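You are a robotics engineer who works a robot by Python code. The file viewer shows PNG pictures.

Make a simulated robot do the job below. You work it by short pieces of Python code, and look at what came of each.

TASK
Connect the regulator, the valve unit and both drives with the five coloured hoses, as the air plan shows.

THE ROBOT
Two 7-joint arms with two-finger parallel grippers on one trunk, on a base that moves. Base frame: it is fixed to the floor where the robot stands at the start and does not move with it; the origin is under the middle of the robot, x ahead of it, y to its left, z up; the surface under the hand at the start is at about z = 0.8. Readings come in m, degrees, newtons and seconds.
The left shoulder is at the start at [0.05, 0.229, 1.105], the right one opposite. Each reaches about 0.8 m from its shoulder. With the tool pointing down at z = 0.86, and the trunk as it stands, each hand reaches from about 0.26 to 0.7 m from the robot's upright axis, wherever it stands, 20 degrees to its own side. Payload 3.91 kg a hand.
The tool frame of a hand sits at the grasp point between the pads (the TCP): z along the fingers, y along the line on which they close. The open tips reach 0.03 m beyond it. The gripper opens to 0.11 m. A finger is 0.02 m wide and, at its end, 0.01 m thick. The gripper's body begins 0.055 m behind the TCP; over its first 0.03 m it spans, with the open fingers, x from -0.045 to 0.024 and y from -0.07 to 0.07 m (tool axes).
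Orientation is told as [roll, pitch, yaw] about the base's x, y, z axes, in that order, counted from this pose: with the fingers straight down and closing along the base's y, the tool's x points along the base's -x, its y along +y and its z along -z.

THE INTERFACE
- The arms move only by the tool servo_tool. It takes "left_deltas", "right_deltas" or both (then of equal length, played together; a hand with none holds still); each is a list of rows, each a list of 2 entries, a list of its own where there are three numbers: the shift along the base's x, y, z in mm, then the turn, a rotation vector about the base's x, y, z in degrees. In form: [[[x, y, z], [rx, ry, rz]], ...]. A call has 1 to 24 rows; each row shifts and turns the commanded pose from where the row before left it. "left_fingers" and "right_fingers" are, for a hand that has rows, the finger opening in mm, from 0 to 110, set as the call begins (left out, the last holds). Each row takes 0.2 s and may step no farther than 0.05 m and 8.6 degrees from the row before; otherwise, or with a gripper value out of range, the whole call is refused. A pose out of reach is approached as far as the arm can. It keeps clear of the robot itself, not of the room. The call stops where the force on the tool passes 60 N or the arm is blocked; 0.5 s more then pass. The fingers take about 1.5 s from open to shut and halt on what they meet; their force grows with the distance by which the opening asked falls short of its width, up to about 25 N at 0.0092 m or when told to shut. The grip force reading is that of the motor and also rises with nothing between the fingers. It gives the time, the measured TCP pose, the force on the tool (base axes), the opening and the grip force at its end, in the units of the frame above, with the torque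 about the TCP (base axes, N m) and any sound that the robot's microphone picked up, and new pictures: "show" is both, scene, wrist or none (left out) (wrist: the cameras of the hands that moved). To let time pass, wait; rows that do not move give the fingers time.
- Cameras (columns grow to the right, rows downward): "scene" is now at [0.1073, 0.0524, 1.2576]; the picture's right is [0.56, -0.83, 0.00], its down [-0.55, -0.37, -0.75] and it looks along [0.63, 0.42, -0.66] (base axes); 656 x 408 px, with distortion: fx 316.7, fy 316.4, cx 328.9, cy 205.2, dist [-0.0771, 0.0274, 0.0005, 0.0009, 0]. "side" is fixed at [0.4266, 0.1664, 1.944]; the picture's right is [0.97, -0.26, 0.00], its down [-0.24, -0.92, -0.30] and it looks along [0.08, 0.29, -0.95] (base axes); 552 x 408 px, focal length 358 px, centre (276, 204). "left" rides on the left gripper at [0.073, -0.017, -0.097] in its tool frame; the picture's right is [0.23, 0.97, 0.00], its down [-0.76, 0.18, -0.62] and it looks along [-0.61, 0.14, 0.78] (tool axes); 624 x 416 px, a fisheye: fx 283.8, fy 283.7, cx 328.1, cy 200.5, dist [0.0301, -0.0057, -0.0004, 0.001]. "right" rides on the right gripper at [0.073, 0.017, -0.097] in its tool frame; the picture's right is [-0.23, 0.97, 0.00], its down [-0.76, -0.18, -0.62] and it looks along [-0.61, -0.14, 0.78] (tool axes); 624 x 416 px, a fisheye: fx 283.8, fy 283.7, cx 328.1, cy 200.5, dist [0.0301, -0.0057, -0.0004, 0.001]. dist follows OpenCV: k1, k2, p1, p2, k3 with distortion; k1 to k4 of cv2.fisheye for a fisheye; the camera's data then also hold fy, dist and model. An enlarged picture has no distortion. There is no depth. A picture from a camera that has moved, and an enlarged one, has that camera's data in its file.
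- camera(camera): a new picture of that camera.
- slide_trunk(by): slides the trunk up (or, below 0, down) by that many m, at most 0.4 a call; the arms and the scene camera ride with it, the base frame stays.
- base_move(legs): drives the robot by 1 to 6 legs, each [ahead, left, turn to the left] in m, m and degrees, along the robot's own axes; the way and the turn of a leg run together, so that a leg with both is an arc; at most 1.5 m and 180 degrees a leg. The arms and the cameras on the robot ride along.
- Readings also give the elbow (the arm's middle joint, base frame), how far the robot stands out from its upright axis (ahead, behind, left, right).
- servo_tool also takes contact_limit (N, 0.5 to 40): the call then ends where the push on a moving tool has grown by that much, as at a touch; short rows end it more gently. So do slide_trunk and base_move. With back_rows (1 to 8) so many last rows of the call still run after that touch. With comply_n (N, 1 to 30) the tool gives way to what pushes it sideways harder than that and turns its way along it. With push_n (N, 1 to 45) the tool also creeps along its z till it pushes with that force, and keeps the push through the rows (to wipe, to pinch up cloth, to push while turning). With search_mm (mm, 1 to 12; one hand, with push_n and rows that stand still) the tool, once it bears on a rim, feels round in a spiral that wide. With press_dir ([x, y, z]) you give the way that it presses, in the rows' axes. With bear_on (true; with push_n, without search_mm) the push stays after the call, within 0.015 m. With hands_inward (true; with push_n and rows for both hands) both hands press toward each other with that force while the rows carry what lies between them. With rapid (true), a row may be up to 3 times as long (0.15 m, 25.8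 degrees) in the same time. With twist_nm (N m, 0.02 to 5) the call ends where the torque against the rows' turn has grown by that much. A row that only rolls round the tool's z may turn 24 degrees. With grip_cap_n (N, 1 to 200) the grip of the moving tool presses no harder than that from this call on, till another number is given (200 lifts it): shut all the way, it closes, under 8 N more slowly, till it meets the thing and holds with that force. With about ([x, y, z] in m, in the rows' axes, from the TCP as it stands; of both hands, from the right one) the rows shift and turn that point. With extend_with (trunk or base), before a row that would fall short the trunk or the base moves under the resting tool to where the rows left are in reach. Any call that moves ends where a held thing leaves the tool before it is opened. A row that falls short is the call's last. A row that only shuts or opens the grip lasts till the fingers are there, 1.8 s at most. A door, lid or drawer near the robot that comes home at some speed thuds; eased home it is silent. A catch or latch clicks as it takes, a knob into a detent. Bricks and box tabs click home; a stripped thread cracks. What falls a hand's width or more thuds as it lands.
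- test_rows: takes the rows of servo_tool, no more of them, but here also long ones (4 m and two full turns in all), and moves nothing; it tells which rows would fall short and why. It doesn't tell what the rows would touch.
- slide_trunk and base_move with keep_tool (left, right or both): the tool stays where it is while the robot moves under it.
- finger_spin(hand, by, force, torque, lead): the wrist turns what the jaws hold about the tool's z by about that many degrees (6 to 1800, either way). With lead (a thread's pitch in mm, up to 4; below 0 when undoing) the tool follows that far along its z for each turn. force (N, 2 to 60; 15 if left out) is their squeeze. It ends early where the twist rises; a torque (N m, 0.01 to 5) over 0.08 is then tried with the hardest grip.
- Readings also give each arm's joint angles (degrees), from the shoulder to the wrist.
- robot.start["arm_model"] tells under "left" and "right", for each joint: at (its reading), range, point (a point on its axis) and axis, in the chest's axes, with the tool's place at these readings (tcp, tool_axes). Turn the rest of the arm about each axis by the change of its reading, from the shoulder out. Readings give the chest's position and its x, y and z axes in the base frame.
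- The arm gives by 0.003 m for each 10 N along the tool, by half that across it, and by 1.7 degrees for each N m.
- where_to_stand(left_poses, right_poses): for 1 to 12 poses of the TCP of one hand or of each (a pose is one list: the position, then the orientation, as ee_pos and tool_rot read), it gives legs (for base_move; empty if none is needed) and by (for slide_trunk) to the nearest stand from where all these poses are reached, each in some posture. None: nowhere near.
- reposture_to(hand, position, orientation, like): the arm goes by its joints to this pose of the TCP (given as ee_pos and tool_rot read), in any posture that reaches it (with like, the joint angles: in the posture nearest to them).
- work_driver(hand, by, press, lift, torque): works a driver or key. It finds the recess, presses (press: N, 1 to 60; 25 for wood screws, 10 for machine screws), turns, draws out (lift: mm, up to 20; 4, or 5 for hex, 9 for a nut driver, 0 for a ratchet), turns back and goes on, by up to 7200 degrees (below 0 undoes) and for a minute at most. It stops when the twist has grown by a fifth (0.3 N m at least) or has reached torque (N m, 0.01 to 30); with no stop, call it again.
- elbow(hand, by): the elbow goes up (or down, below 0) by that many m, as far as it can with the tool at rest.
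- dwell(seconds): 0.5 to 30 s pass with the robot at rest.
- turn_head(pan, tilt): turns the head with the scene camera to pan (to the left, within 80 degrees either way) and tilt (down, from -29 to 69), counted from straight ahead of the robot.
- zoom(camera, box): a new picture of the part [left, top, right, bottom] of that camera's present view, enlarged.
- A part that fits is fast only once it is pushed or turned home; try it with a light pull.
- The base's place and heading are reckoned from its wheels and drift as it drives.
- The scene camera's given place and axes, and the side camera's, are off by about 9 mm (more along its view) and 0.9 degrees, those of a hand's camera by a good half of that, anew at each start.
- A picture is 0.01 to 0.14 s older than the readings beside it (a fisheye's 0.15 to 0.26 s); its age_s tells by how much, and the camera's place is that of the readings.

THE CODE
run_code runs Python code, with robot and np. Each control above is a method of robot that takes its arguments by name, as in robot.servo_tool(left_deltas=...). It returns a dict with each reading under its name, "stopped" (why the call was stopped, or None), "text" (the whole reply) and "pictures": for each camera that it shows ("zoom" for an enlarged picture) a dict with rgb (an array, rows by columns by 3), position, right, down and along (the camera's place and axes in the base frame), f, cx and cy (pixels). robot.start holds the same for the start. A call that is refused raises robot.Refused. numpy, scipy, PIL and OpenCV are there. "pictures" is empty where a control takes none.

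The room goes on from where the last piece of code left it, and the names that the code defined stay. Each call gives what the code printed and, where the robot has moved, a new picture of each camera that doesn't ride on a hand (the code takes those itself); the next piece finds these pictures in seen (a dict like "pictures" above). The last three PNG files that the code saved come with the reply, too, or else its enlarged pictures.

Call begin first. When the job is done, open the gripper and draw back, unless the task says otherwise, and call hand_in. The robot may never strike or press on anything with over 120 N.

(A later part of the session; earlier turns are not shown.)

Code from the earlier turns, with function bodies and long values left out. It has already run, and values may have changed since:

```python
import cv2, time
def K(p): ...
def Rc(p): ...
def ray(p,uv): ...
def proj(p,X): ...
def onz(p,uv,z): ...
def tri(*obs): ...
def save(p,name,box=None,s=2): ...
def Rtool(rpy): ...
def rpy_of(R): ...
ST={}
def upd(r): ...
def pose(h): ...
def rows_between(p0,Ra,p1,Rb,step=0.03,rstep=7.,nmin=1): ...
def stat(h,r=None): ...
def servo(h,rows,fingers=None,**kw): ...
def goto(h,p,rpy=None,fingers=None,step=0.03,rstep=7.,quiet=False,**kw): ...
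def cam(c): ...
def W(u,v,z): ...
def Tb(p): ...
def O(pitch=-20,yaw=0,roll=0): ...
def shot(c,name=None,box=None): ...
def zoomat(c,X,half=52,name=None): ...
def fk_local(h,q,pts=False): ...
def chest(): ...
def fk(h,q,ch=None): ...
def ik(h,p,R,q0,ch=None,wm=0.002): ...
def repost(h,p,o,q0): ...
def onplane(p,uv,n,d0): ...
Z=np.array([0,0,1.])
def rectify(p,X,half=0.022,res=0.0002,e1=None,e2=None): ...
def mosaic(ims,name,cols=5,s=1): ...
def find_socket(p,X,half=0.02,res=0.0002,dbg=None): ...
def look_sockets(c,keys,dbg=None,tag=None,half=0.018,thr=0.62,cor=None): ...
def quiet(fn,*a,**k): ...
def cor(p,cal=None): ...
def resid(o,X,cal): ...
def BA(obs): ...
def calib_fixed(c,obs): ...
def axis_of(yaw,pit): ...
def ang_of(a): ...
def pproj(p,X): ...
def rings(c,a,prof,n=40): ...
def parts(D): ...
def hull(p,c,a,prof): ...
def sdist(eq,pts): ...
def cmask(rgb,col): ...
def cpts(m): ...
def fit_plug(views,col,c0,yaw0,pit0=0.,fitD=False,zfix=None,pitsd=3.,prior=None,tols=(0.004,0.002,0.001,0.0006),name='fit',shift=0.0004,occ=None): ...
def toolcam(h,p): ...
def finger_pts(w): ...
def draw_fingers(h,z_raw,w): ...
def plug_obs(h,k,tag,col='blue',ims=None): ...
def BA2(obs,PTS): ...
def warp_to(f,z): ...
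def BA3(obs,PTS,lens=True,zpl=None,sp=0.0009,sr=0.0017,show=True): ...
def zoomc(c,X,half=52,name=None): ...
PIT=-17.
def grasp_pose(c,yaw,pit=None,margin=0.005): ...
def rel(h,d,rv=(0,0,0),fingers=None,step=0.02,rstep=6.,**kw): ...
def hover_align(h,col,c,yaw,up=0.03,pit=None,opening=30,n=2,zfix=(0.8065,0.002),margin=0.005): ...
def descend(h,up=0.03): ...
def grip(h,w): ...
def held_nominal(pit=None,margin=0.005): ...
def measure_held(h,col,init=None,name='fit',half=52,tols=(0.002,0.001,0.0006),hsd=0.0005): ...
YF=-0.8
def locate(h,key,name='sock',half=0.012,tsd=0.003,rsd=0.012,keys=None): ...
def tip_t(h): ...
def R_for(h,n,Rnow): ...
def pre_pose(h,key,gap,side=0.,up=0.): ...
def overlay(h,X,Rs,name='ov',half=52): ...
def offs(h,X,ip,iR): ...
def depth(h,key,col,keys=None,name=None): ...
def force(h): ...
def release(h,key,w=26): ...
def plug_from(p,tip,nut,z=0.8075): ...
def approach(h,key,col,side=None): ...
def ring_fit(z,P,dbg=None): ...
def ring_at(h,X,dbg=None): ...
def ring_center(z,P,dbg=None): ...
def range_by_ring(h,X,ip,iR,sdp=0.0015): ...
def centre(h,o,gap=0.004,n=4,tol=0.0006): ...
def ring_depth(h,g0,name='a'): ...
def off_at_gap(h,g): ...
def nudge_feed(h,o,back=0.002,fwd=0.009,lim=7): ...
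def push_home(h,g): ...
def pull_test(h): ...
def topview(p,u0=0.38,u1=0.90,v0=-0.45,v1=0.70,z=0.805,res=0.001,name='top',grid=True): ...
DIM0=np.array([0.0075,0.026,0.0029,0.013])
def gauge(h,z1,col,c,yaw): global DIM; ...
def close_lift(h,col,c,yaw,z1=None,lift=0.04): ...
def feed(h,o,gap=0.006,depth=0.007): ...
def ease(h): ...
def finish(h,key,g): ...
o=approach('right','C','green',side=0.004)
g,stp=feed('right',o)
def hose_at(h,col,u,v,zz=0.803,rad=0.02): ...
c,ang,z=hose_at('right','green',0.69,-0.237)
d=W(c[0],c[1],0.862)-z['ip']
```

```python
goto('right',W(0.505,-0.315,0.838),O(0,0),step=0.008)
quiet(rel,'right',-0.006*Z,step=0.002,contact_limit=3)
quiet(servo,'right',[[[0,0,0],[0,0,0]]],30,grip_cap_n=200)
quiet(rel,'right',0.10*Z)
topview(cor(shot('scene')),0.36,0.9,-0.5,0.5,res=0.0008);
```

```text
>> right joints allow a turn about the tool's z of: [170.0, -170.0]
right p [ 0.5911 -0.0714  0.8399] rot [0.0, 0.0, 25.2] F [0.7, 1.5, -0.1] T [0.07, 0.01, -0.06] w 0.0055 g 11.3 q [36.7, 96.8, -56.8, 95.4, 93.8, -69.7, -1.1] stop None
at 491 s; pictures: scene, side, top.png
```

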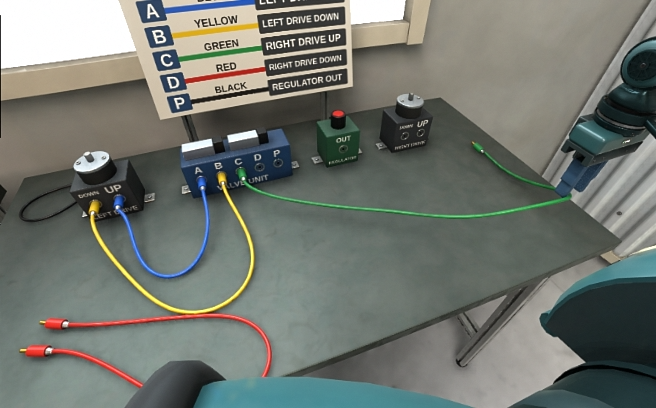

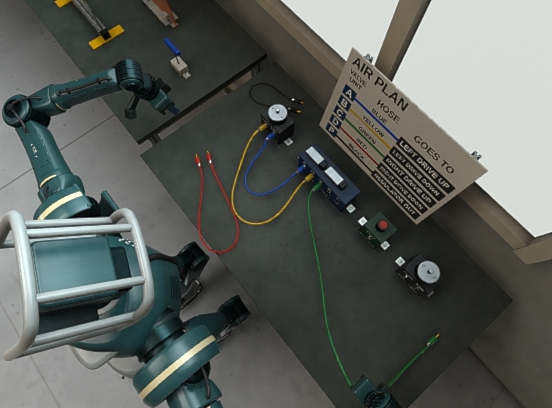

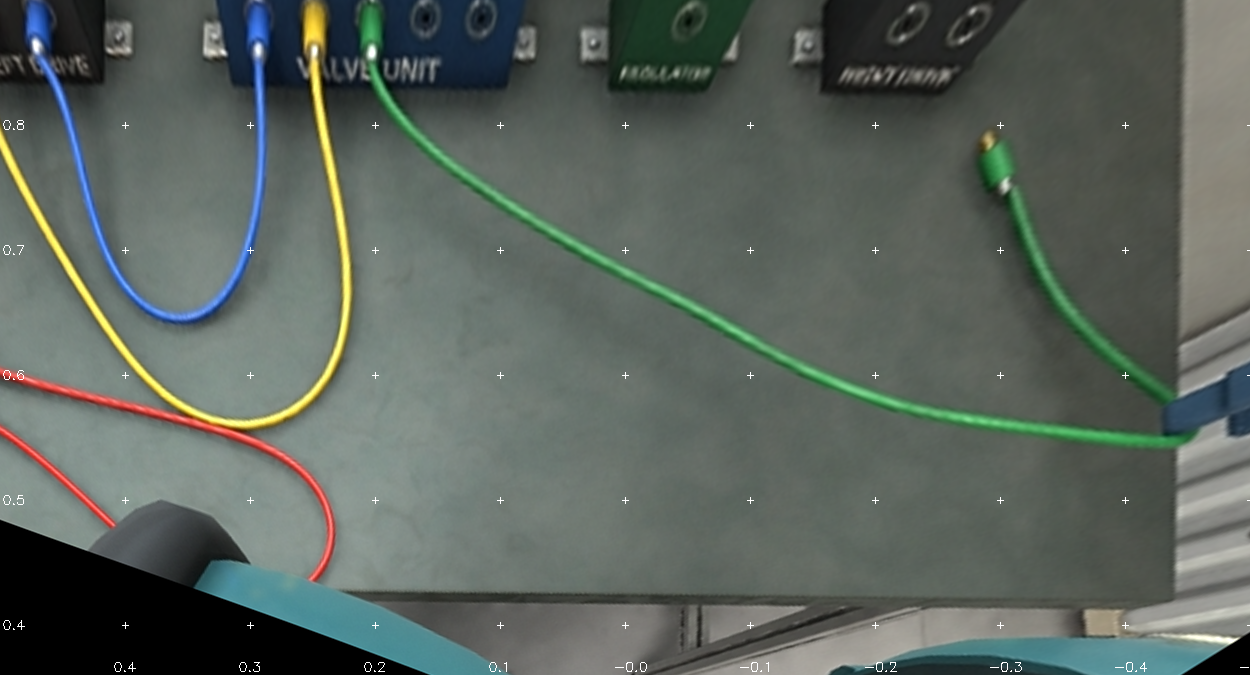

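```python
stat('right'); save(shot('right'),'a',s=1.5); z=zoomc('scene',pose('right')[0]-0.02*Z,55); save(z,'b',s=1.5)
```

```text
right p [ 0.5904 -0.0715  0.933 ] rot [-0.1, 0.0, 25.2] F [-0.6, 0.5, -0.8] T [0.04, 0.01, -0.01] w 0.0301 g 0.0 q [41.4, 101.4, -47.2, 97.6, 97.7, -83.7, -1.6] stop None
at 495 s; pictures: a.png, b.png
```

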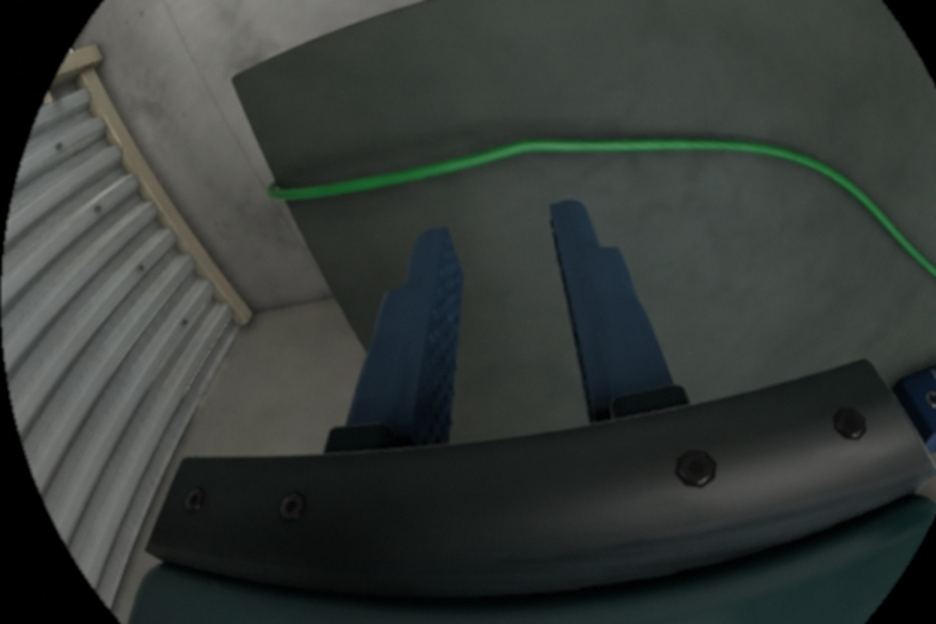

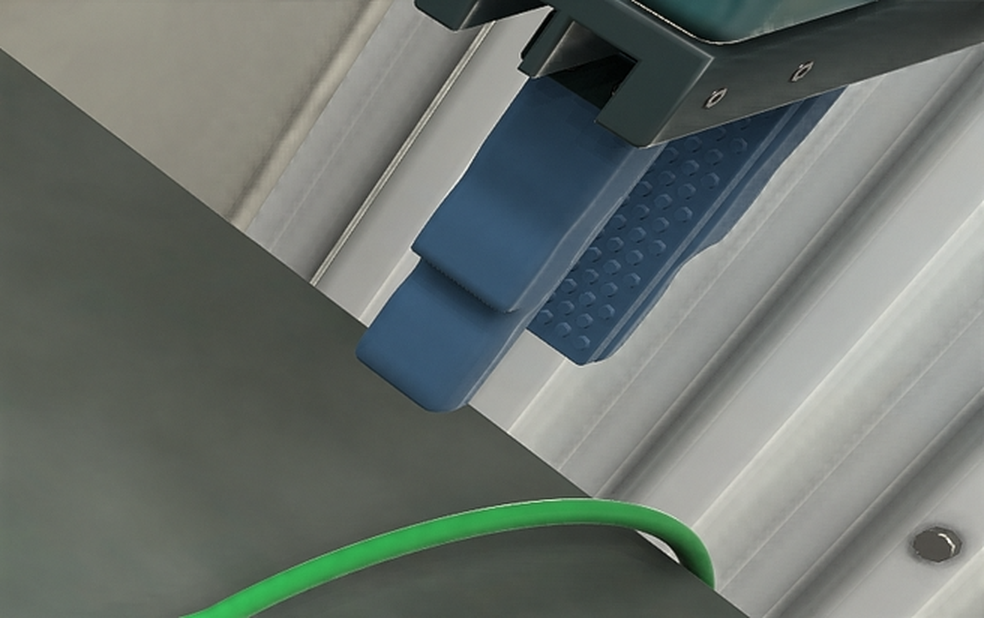

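```python
goto('right',W(0.62,-0.25,1.05),O(-10,-60))
upd(robot.turn_head(pan=-40,tilt=40))
topview(cor(shot('scene')),0.30,0.9,-0.55,0.45,res=0.0008); save(shot('right'),'a',s=1.5)
```

```text
>> right joints allow a turn about the tool's z of: [100.0, -240.0]
right p [0.6697 0.035  1.0481] rot [-0.1, -10.0, -34.8] F [0.7, -0.5, -0.2] T [0.01, -0.01, -0.03] w 0.0301 g 0.1 q [74.3, 70.4, -46.2, 89.0, 72.8, -115.7, 69.5] stop None
at 501 s; pictures: scene, side, top.png, a.png
```

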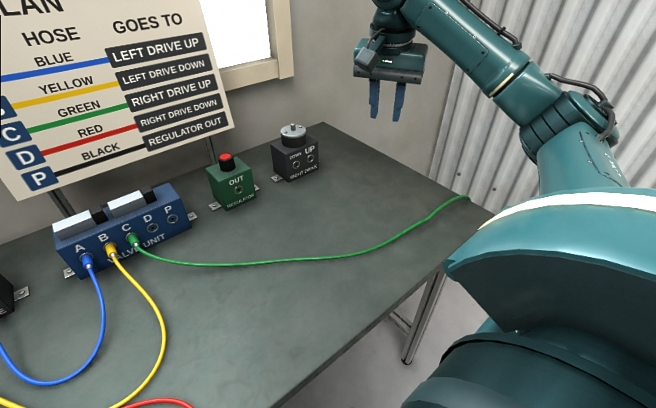

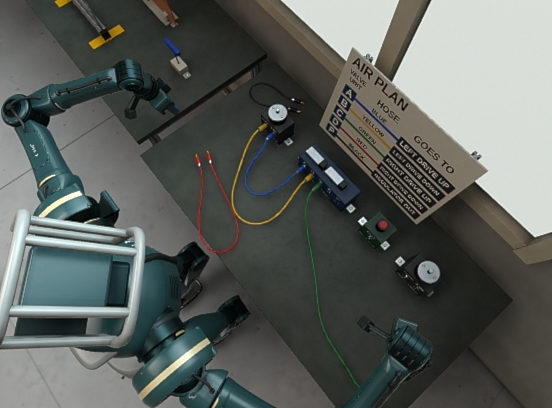

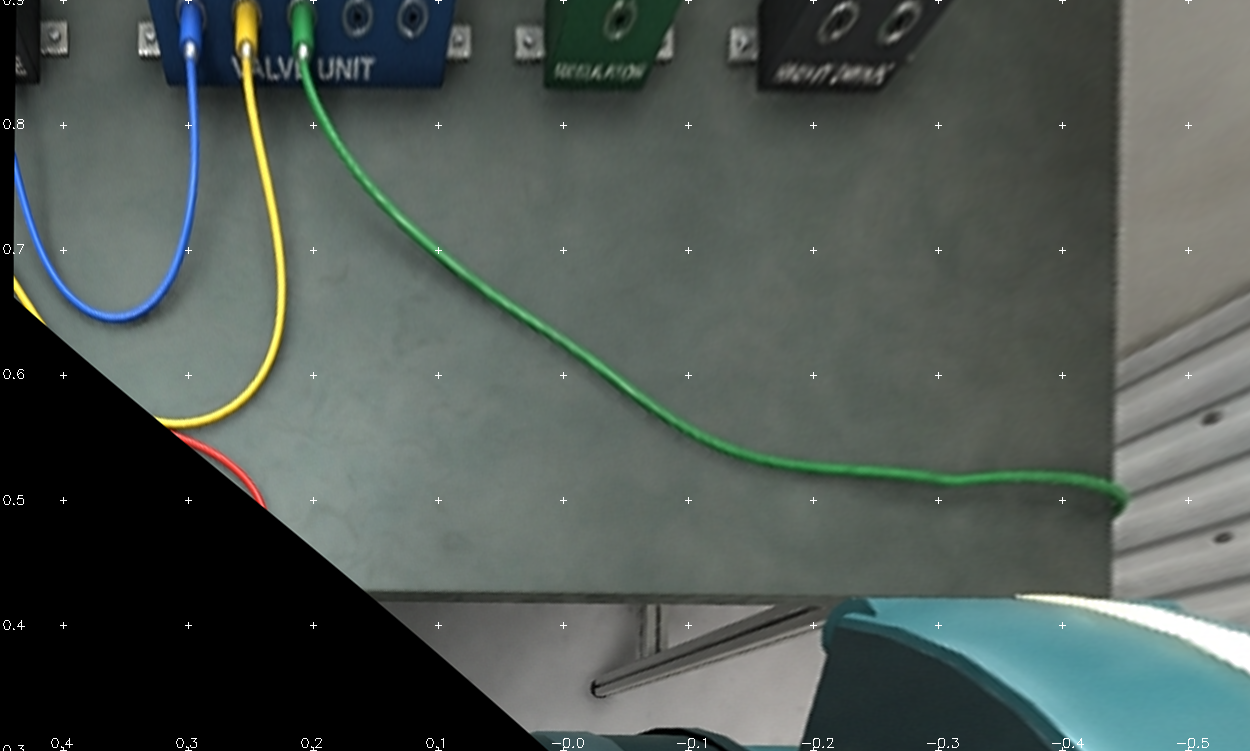

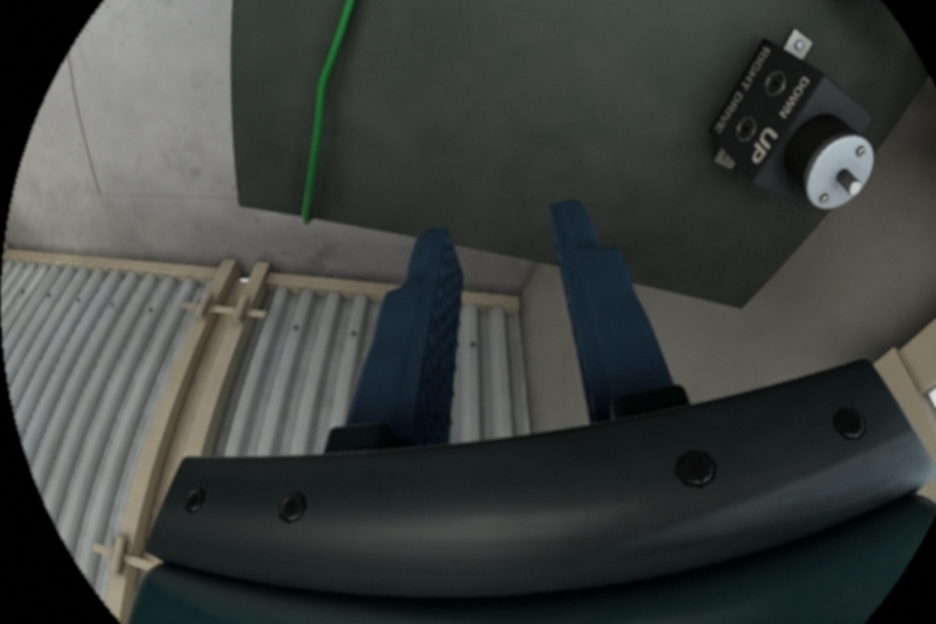

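```python
goto('right',W(0.52,-0.37,0.88),O(0,-90),fingers=34)
c,ang,z=hose_at('right','green',0.52,-0.37,zz=0.808)
```

```text
>> right joints allow a turn about the tool's z of: [90.0, -250.0]
right p [ 0.6274 -0.1154  0.8811] rot [0.2, 0.1, -65.1] F [0.8, -0.4, -0.7] T [-0.03, -0.02, 0.0] w 0.034 g 0.0 q [46.8, 93.4, -57.0, 81.8, 93.9, -80.2, 78.5] stop None
hose [ 0.5058 -0.3696] 84.10668843899873 hand [ 0.5199 -0.3712  0.8794]
at 503 s; pictures: scene, side, hose.png
```

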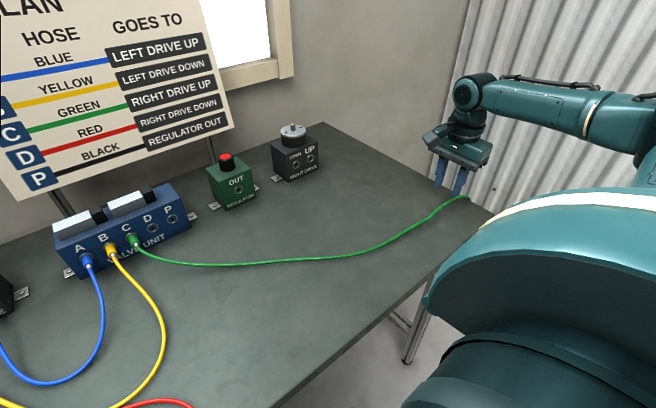

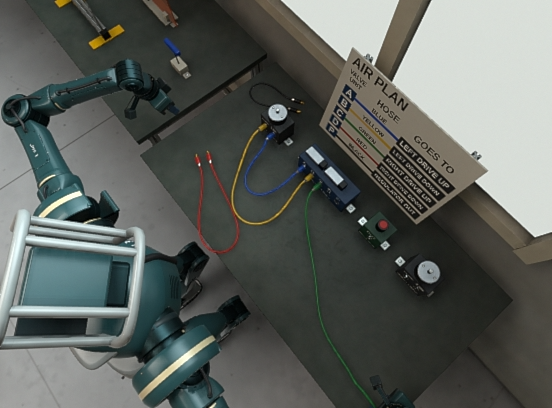

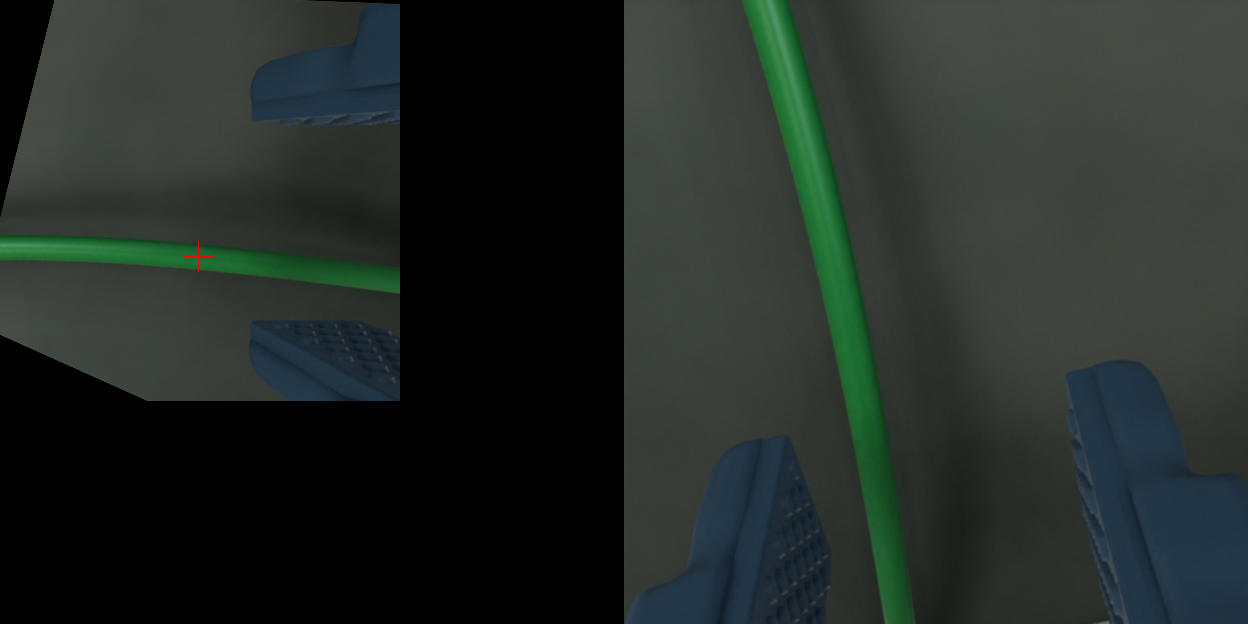

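```python
quiet(rel,'right',W(0.508,-0.37,0.862)-z['ip']); quiet(rel,'right',-0.029*Z,step=0.005,contact_limit=4)
quiet(servo,'right',[[[0,0,0],[0,0,0]]],0,grip_cap_n=9); stat('right')
goto('right',W(0.52,-0.35,0.92),O(-15,-88),step=0.008,contact_limit=5)
if not ST['stopped']: goto('right',W(0.57,-0.24,0.98),O(-15,-70),step=0.008,contact_limit=5)
topview(cor(shot('scene')),0.30,0.9,-0.55,0.45,res=0.0008);
```

```text
right p [ 0.6158 -0.1201  0.834 ] rot [0.1, 0.1, -65.2] F [-0.7, -0.2, -0.2] T [0.02, 0.02, -0.02] w 0.005 g 10.7 q [43.4, 94.1, -61.8, 82.8, 95.5, -72.2, 78.3] stop None
>> right joints allow a turn about the tool's z of: [80.0, -260.0]
right p [ 0.6196 -0.0975  0.9213] rot [-0.1, -15.1, -63.1] F [-0.4, 0.2, -0.5] T [0.03, 0.01, -0.04] w 0.005 g 11.4 q [47.0, 97.1, -51.6, 97.9, 79.1, -85.2, 91.2] stop None
>> right joints allow a turn about the tool's z of: [80.0, -260.0]
right p [0.6178 0.0234 0.981 ] rot [0.1, -15.0, -44.7] F [0.0, 0.9, 0.4] T [0.0, -0.03, -0.01] w 0.005 g 10.5 q [54.8, 83.2, -40.9, 108.1, 75.1, -104.6, 88.5] stop None
at 519 s; pictures: scene, side, top.png
```

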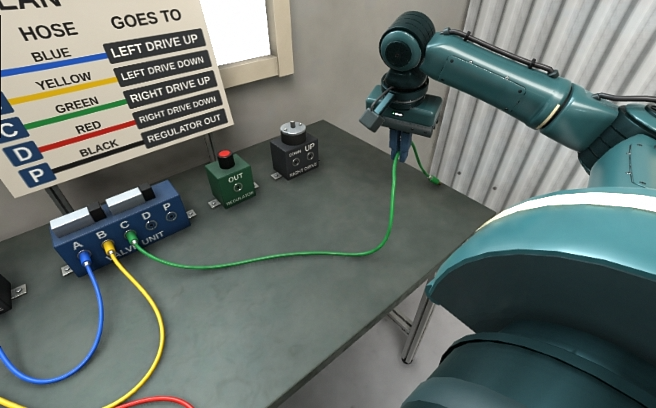

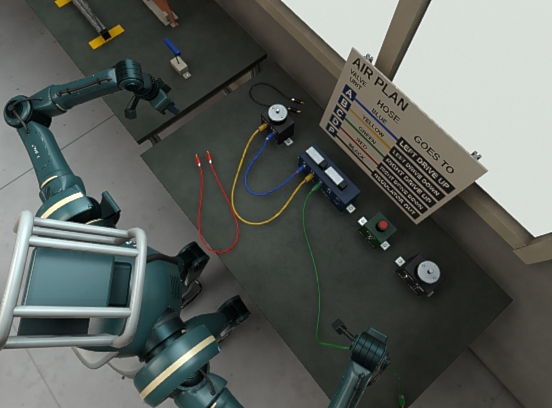

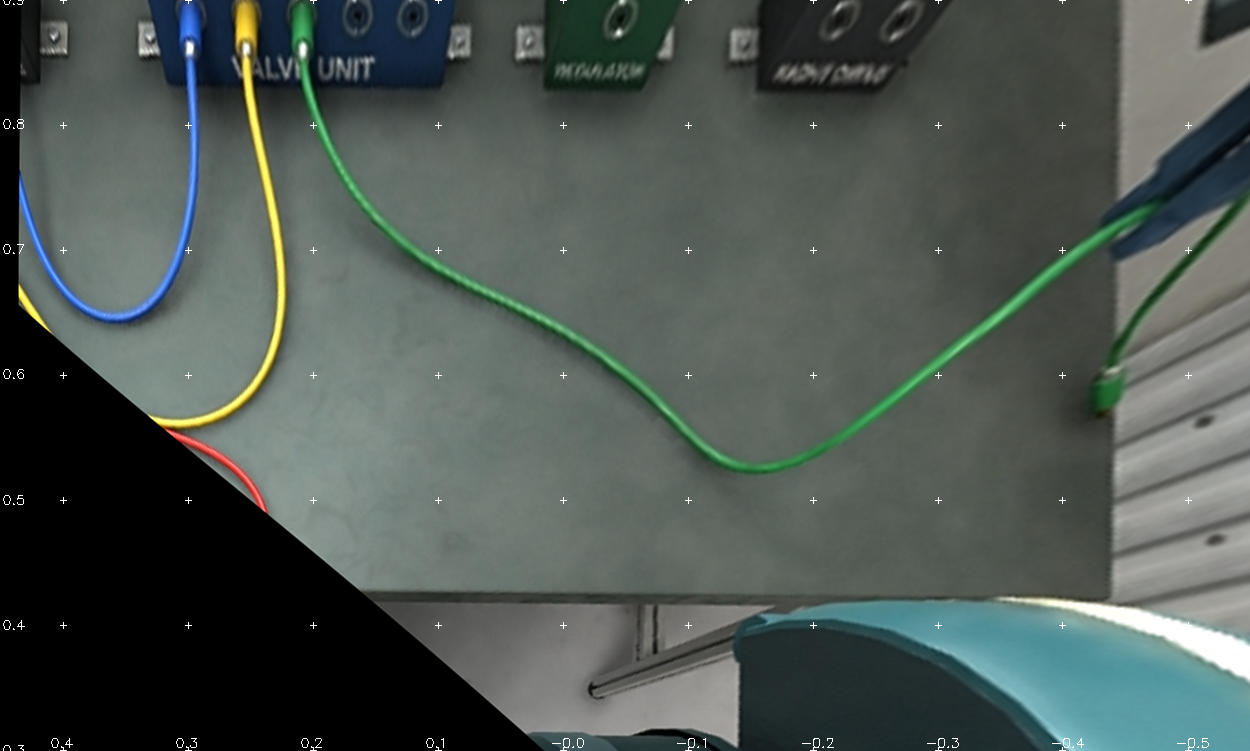

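```python
quiet(goto,'right',W(0.575,-0.20,1.04),O(-20,-62),step=0.008)
goto('right',W(0.57,-0.17,1.04),O(-20,-15),step=0.008,rstep=3)
upd(robot.dwell(seconds=1))
z=shot('side',None,[300,260,480,408]); save(z,'a',s=1.3)
```

```text
>> right joints allow a turn about the tool's z of: [120.0, -210.0]
right p [0.5883 0.0871 1.0396] rot [-0.3, -20.1, 10.3] F [0.9, 0.3, 0.8] T [0.0, 0.0, 0.01] w 0.005 g 10.5 q [66.9, 86.5, -43.4, 118.9, 85.5, -97.3, 44.5] stop None
at 526 s; pictures: scene, side, a.png
```

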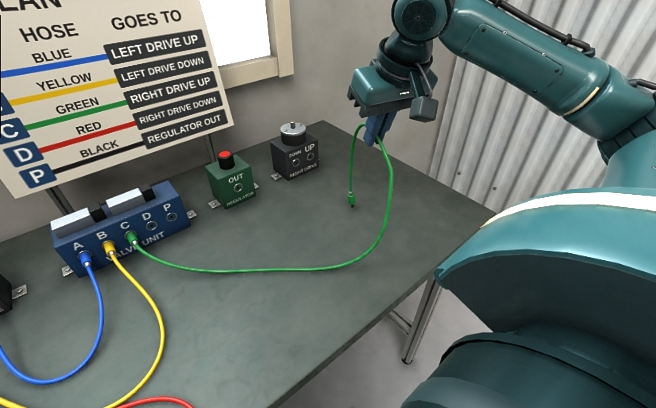

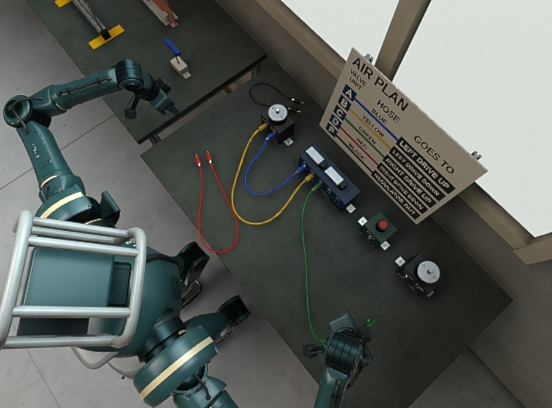

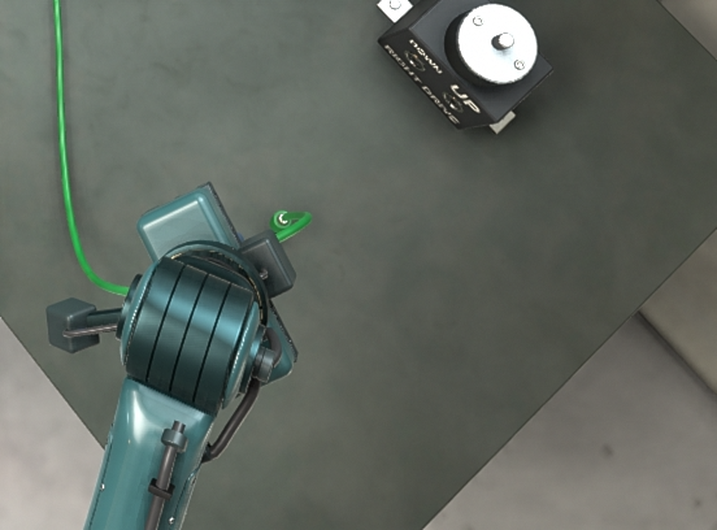

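```python
quiet(goto,'right',W(0.62,-0.19,1.045),O(-20,-15),step=0.008)
quiet(goto,'right',W(0.61,-0.19,1.01),O(-20,-15),step=0.005)
quiet(goto,'right',W(0.54,-0.185,0.96),O(-15,-18),step=0.006)
goto('right',W(0.505,-0.18,0.88),O(-5,-22),step=0.006)
topview(cor(shot('scene')),0.30,0.9,-0.55,0.45,res=0.0008);
```

```text
>> right joints allow a turn about the tool's z of: [120.0, -220.0]
right p [0.5331 0.0513 0.8791] rot [-0.1, -5.0, 3.5] F [0.0, -0.6, 0.3] T [0.0, 0.01, -0.02] w 0.005 g 10.4 q [50.2, 96.9, -60.2, 123.4, 84.4, -76.1, 49.8] stop None
at 538 s; pictures: scene, side, top.png
```

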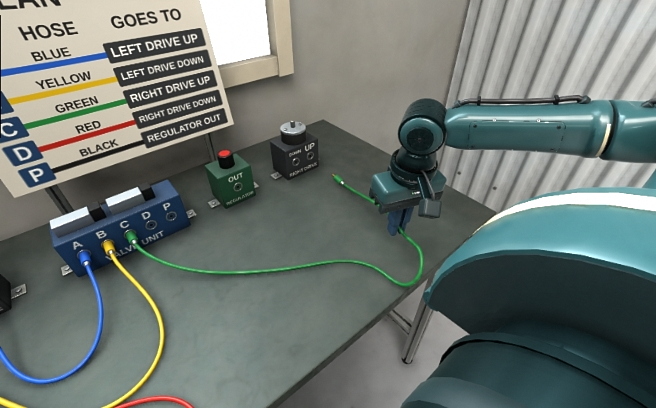

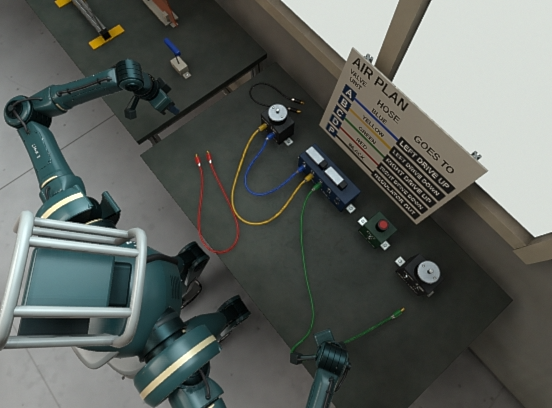

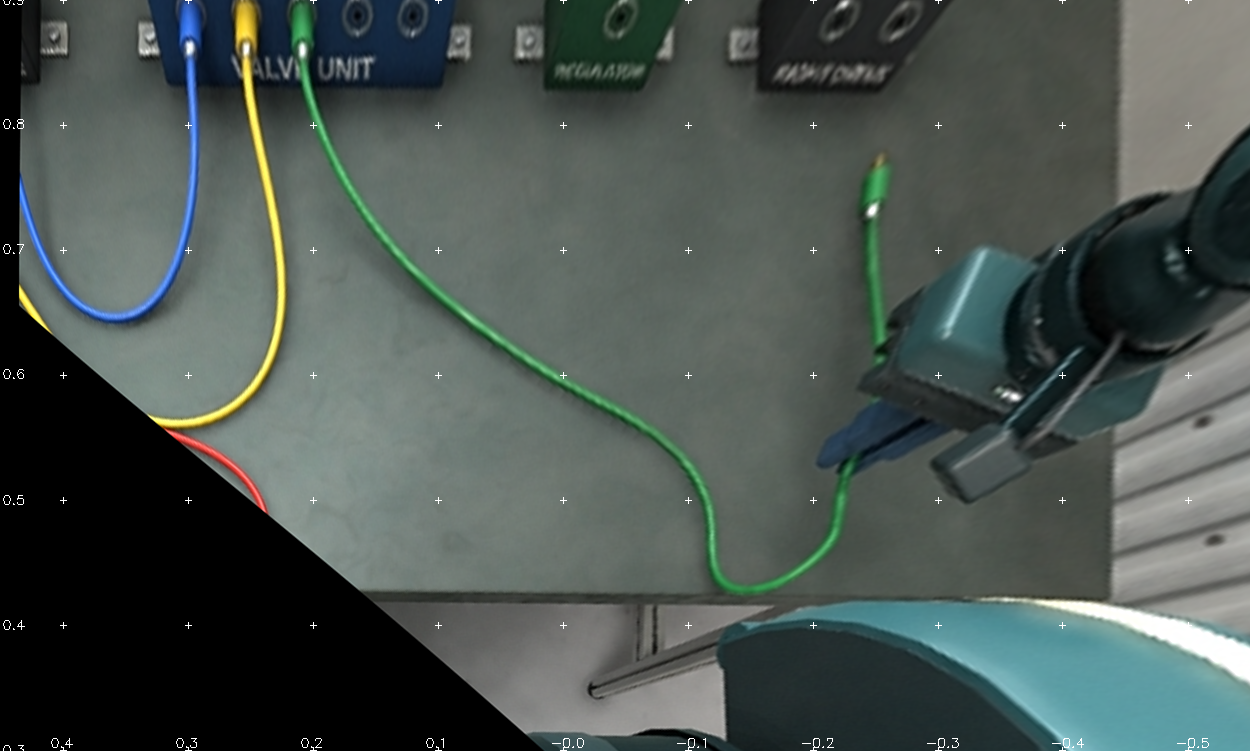

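```python
goto('right',W(0.50,-0.235,0.84),O(0,-22),step=0.006)
quiet(servo,'right',[[[0,0,0],[0,0,0]]],50,grip_cap_n=200); upd(robot.dwell(seconds=1))
quiet(rel,'right',0.03*Z,step=0.005); save(shot('right'),'a',s=1.2)
quiet(rel,'right',0.07*Z,step=0.01)
topview(cor(shot('scene')),0.30,0.9,-0.55,0.45,res=0.0008);
```

```text
>> right joints allow a turn about the tool's z of: [130.0, -210.0]
right p [ 0.5517 -0.0016  0.8402] rot [0.0, 0.2, 2.8] F [0.5, -0.2, 0.1] T [0.01, -0.02, 0.0] w 0.005 g 11.1 q [46.4, 96.9, -64.1, 111.2, 88.3, -72.1, 37.4] stop None
at 547 s; pictures: scene, side, a.png, top.png
```

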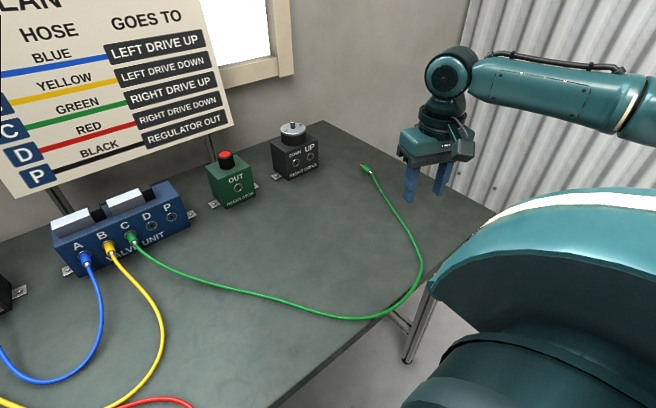

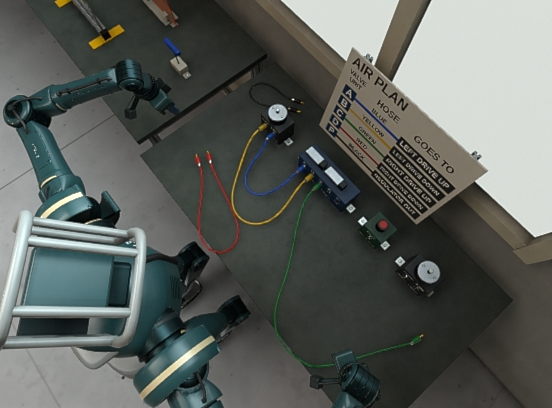

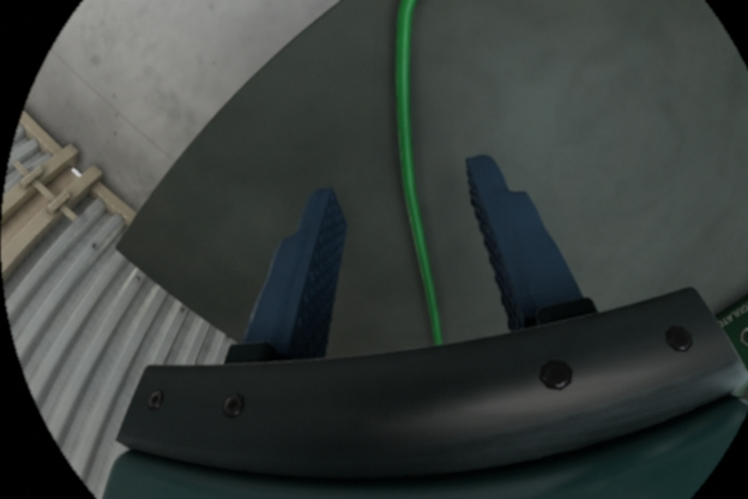

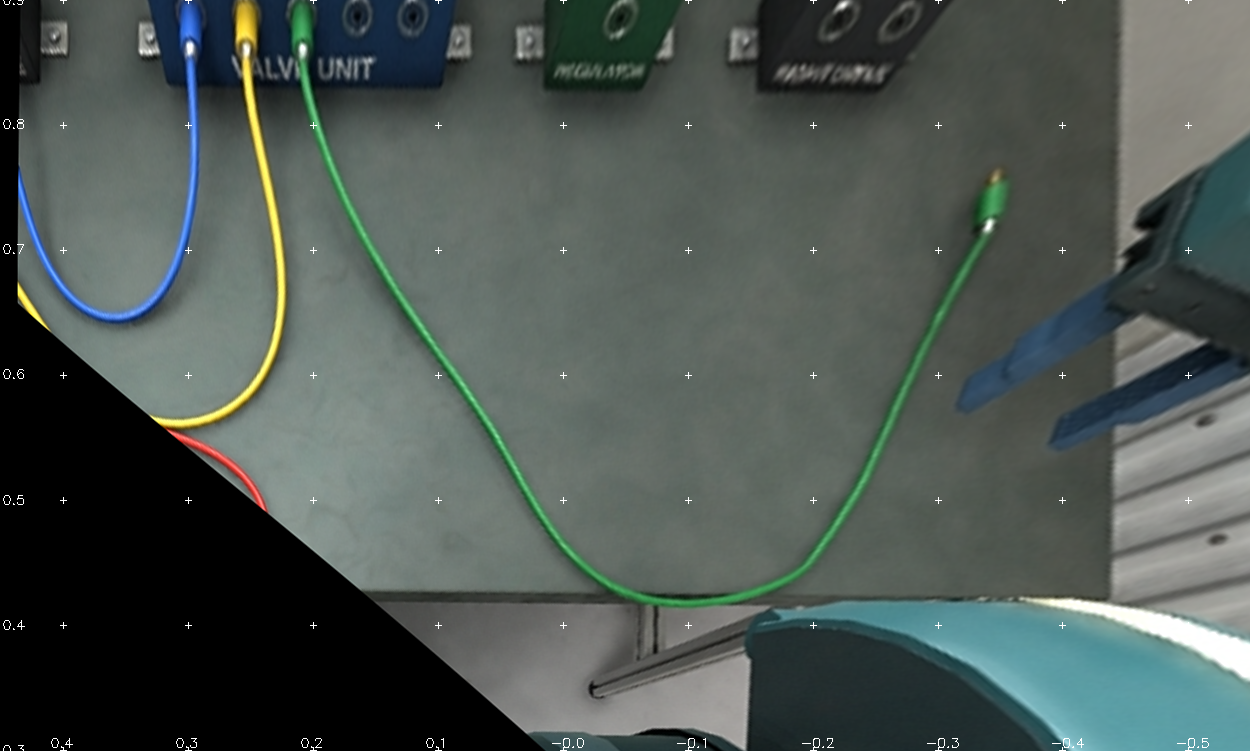

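```python
DIM=DIM0.copy(); cb=W(0.750,-0.344,0.8075); yb=-10.
p,o=grasp_pose(cb,yb)
print(ik('right',p,Rtool(o),np.array(ST['right_joint angles'])))
rows=rows_between(*pose('right'),p+[0,0,0.06],Rtool(o),0.05,8)+[[[0,0,-30],[0,0,0]]]*2
t=robot.test_rows(right_deltas=rows)['text']; print(t)
if 'every row' in t:
    quiet(goto,'right',p+[0,0,0.07],o,fingers=28)
    cb,yb=hover_align('right','green',cb,yb,zfix=(0.8095,0.001),opening=28,n=3)
```

```text
(array([ 64.4814,  59.8222, -62.4537,  49.4531,  78.2503, -68.758 ,  -3.6549]), np.float64(9.885811217975512e-07), np.float64(0.000864400905187399), np.float64(46.241966592021285))
every row is in reach
>> right joints allow a turn about the tool's z of: [180.0, -170.0]
plug face [ 0.7435 -0.3378  0.8064] yaw,pitch -7.6 3.0 D [ 7.5 26.   2.9 13. ] shifts [-0. -0.] n [(180, 4)]
corr [-7.4865  4.004   0.8146] [-0.2851  0.0938  2.3472]
plug face [ 0.7409 -0.3373  0.8086] yaw,pitch -7.7 2.6 D [ 7.5 26.   2.9 13. ] shifts [-0. -0.] n [(250, 38)]
corr [-3.6768 -0.0401 -0.2334] [ 0.2404 -0.047  -0.2937]
plug face [ 0.739  -0.3382  0.8097] yaw,pitch -8.4 2.6 D [ 7.5 26.   2.9 13. ] shifts [0. 0.] n [(245, 38)]
corr [-0.6993 -0.1794 -0.1613] [-0.2813  0.0764 -0.3978]
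right p [ 0.7917 -0.0005  0.864 ] rot [0.2, -17.2, 17.1] F [0.6, -0.1, 0.2] T [-0.02, 0.0, 0.05] w 0.0288 g 0.1 q [60.0, 62.4, -50.7, 56.6, 73.3, -75.3, -3.4] stop None
at 551 s; pictures: scene, side, fit.png
```

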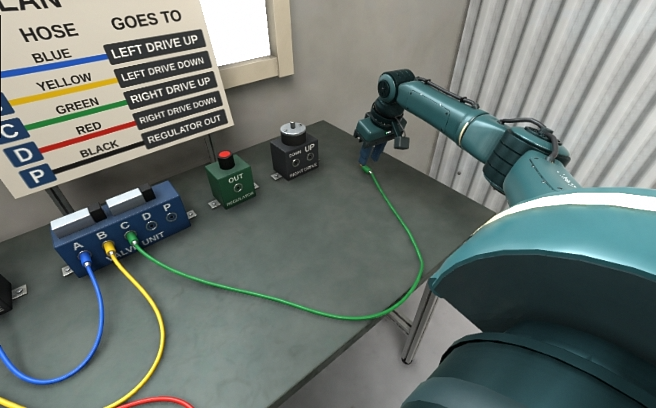

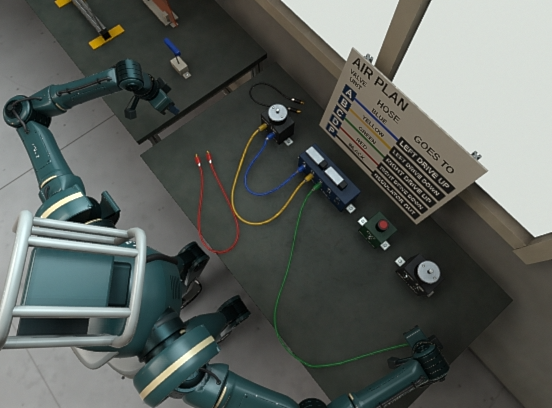

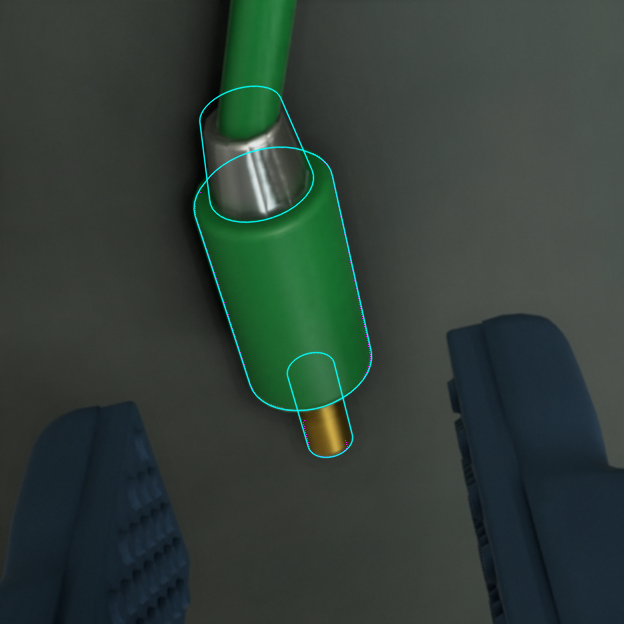

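```python
descend('right')
close_lift('right','green',cb,yb,lift=0.035)
goto('right',W(0.755,-0.225,0.872),O(PIT,YF),step=0.008,rstep=4)
measure_held('right','green',name=None)
o=approach('right','RU','green',side=0.006)
X,Rs,ip,iR=locate('right','RU',name=None); o2=range_by_ring('right',X,ip,iR,0.0015)
```

```text
touch 0.832 [0.7, -0.3, 0.0]
right p [ 0.7908 -0.0004  0.832 ] rot [0.2, -17.0, 17.0] F [-0.6, 0.1, 0.5] T [0.04, 0.05, 0.04] w 0.0288 g 0.1 q [58.2, 61.4, -53.5, 54.3, 75.0, -70.8, -4.3] stop None
plug face [ 0.7402 -0.3385  0.8085] yaw,pitch -8.0 2.5 D [ 7.5 26.   2.9 13. ] shifts [ 0. -0.] n [(245, 41)]
scale 0.989 in tool [-15.8932  -0.2244  27.1645] [-0.9683 -0.0002  0.2502]
w 0.0136
>> right joints allow a turn about the tool's z of: [180.0, -170.0]
right p [ 0.79   -0.0014  0.8689] rot [0.2, -17.0, 17.0] F [0.7, 0.0, -0.2] T [-0.03, 0.01, -0.02] w 0.0136 g 25.1 q [61.4, 62.8, -52.5, 56.7, 74.2, -75.5, -3.3] stop None
held face [-15.4823   0.3771  27.7145] axis [-0.967  -0.0053  0.2547] tip [-27.918    0.3084  30.9894] yaw,pitch -8.3 2.2
>> right joints allow a turn about the tool's z of: [170.0, -180.0]
right p [0.7801 0.1157 0.8705] rot [-0.1, -16.9, 24.4] F [-0.4, -0.1, 0.3] T [0.0, -0.03, 0.0] w 0.0136 g 24.7 q [62.5, 55.6, -53.6, 66.6, 69.1, -78.6, 5.5] stop None
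held face [-15.2102   0.4507  27.3482] axis [-0.9662  0.0015  0.258 ] tip [-27.6352   0.4696  30.6663] yaw,pitch -0.7 2.0
>> right joints allow a turn about the tool's z of: [170.0, -170.0]
right p [0.7955 0.1268 0.8683] rot [0.0, -15.1, 23.9] F [-0.6, 0.3, -1.4] T [-0.02, 0.0, -0.01] w 0.0136 g 25.2 q [65.9, 50.2, -54.5, 58.2, 67.7, -80.4, 2.8] stop None
held face [-15.1531   0.3903  27.2943] axis [-0.9656 -0.0009  0.26  ] tip [-27.5708   0.3793  30.6377] yaw,pitch -1.2 0.0
locate RU shift [ 1.8 -0.8  1.7] sd [0.6 0.1 0.4] rot [-0.11  0.    0.05] {'RD': [0.01, 0.0], 'RU': [-0.0, -0.01]}
tip->socket [13.9422 -7.6916  2.8801]
locate RU shift [ 1.8 -0.8  1.7] sd [0.6 0.1 0.4] rot [-0.11  0.    0.05] {'RD': [0.01, 0.0], 'RU': [-0.0, -0.01]}
ring r 9.53 dl -1.2 tip->socket [13.1818 -7.5443  3.4039]
at 563 s; pictures: scene, side, held.png, sock.png, ov.png
```

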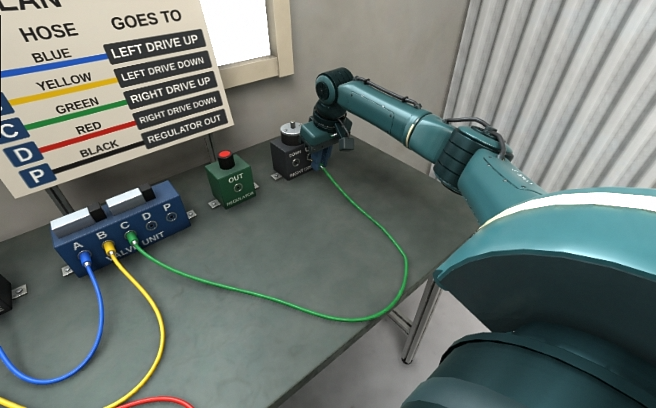

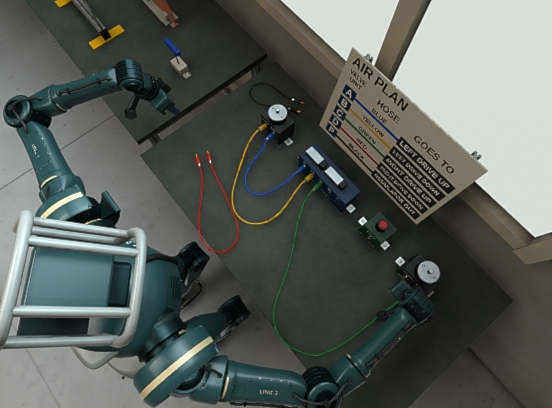

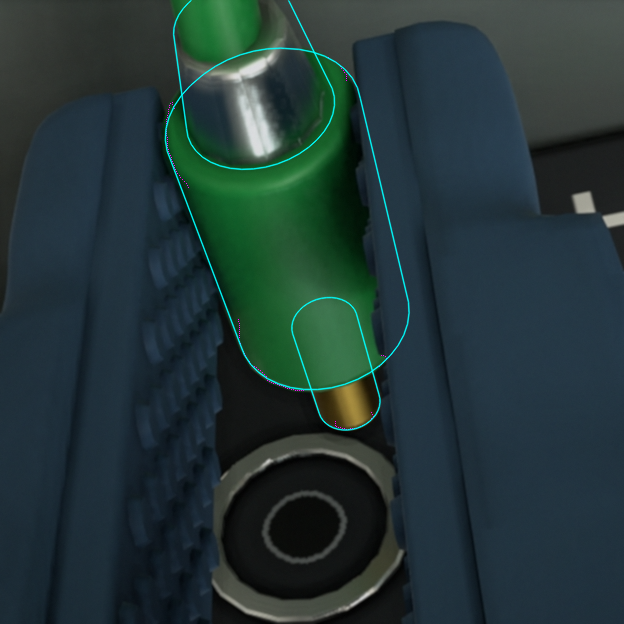

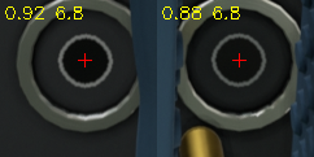

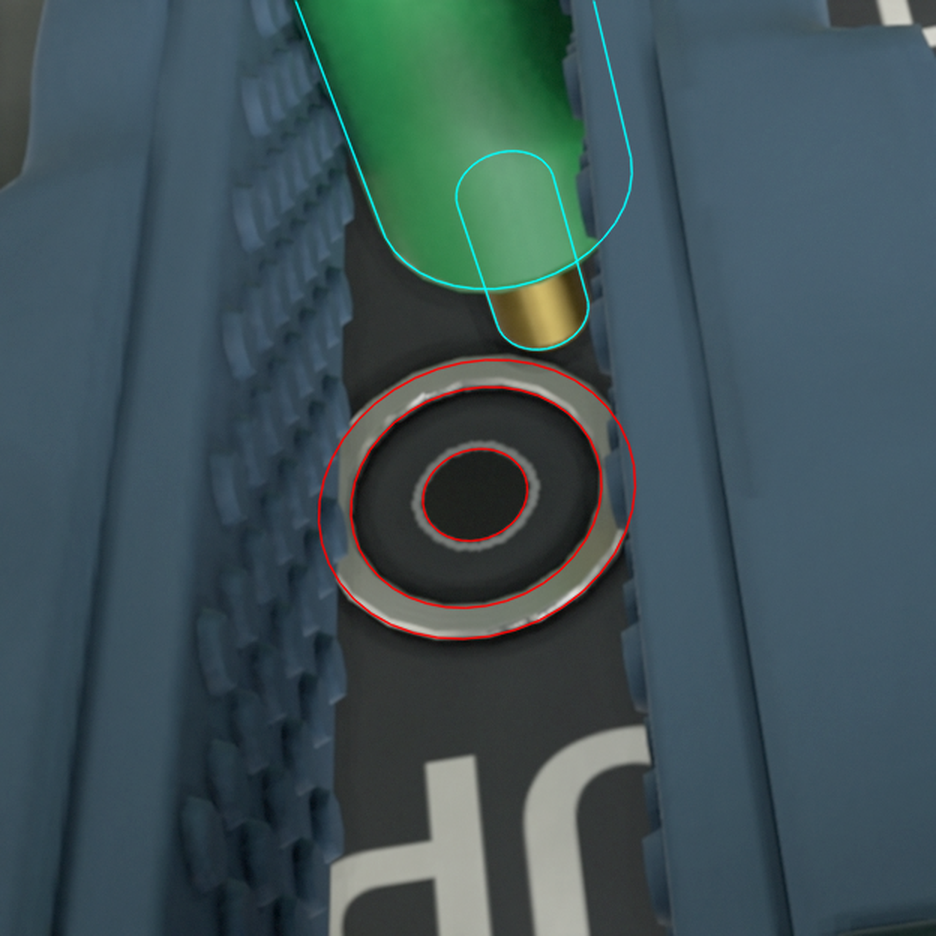

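```python
g,stp=feed('right',o-0.0003*Z)
```

```text
>> right joints allow a turn about the tool's z of: [180.0, -170.0]
moved 0.011416770151235548
right p [0.8157 0.1287 0.8713] rot [0.2, -15.0, 24.0] F [-3.7, 0.5, 0.9] T [0.03, 0.06, 0.03] w 0.0136 g 25.9 q [69.6, 45.3, -54.7, 47.6, 66.6, -80.0, -2.8] stop None
gap by ring -6.1 lat 0.1 n 44 F [-3.1  2.   0.9]
at 567 s; pictures: scene, side, a.png
```

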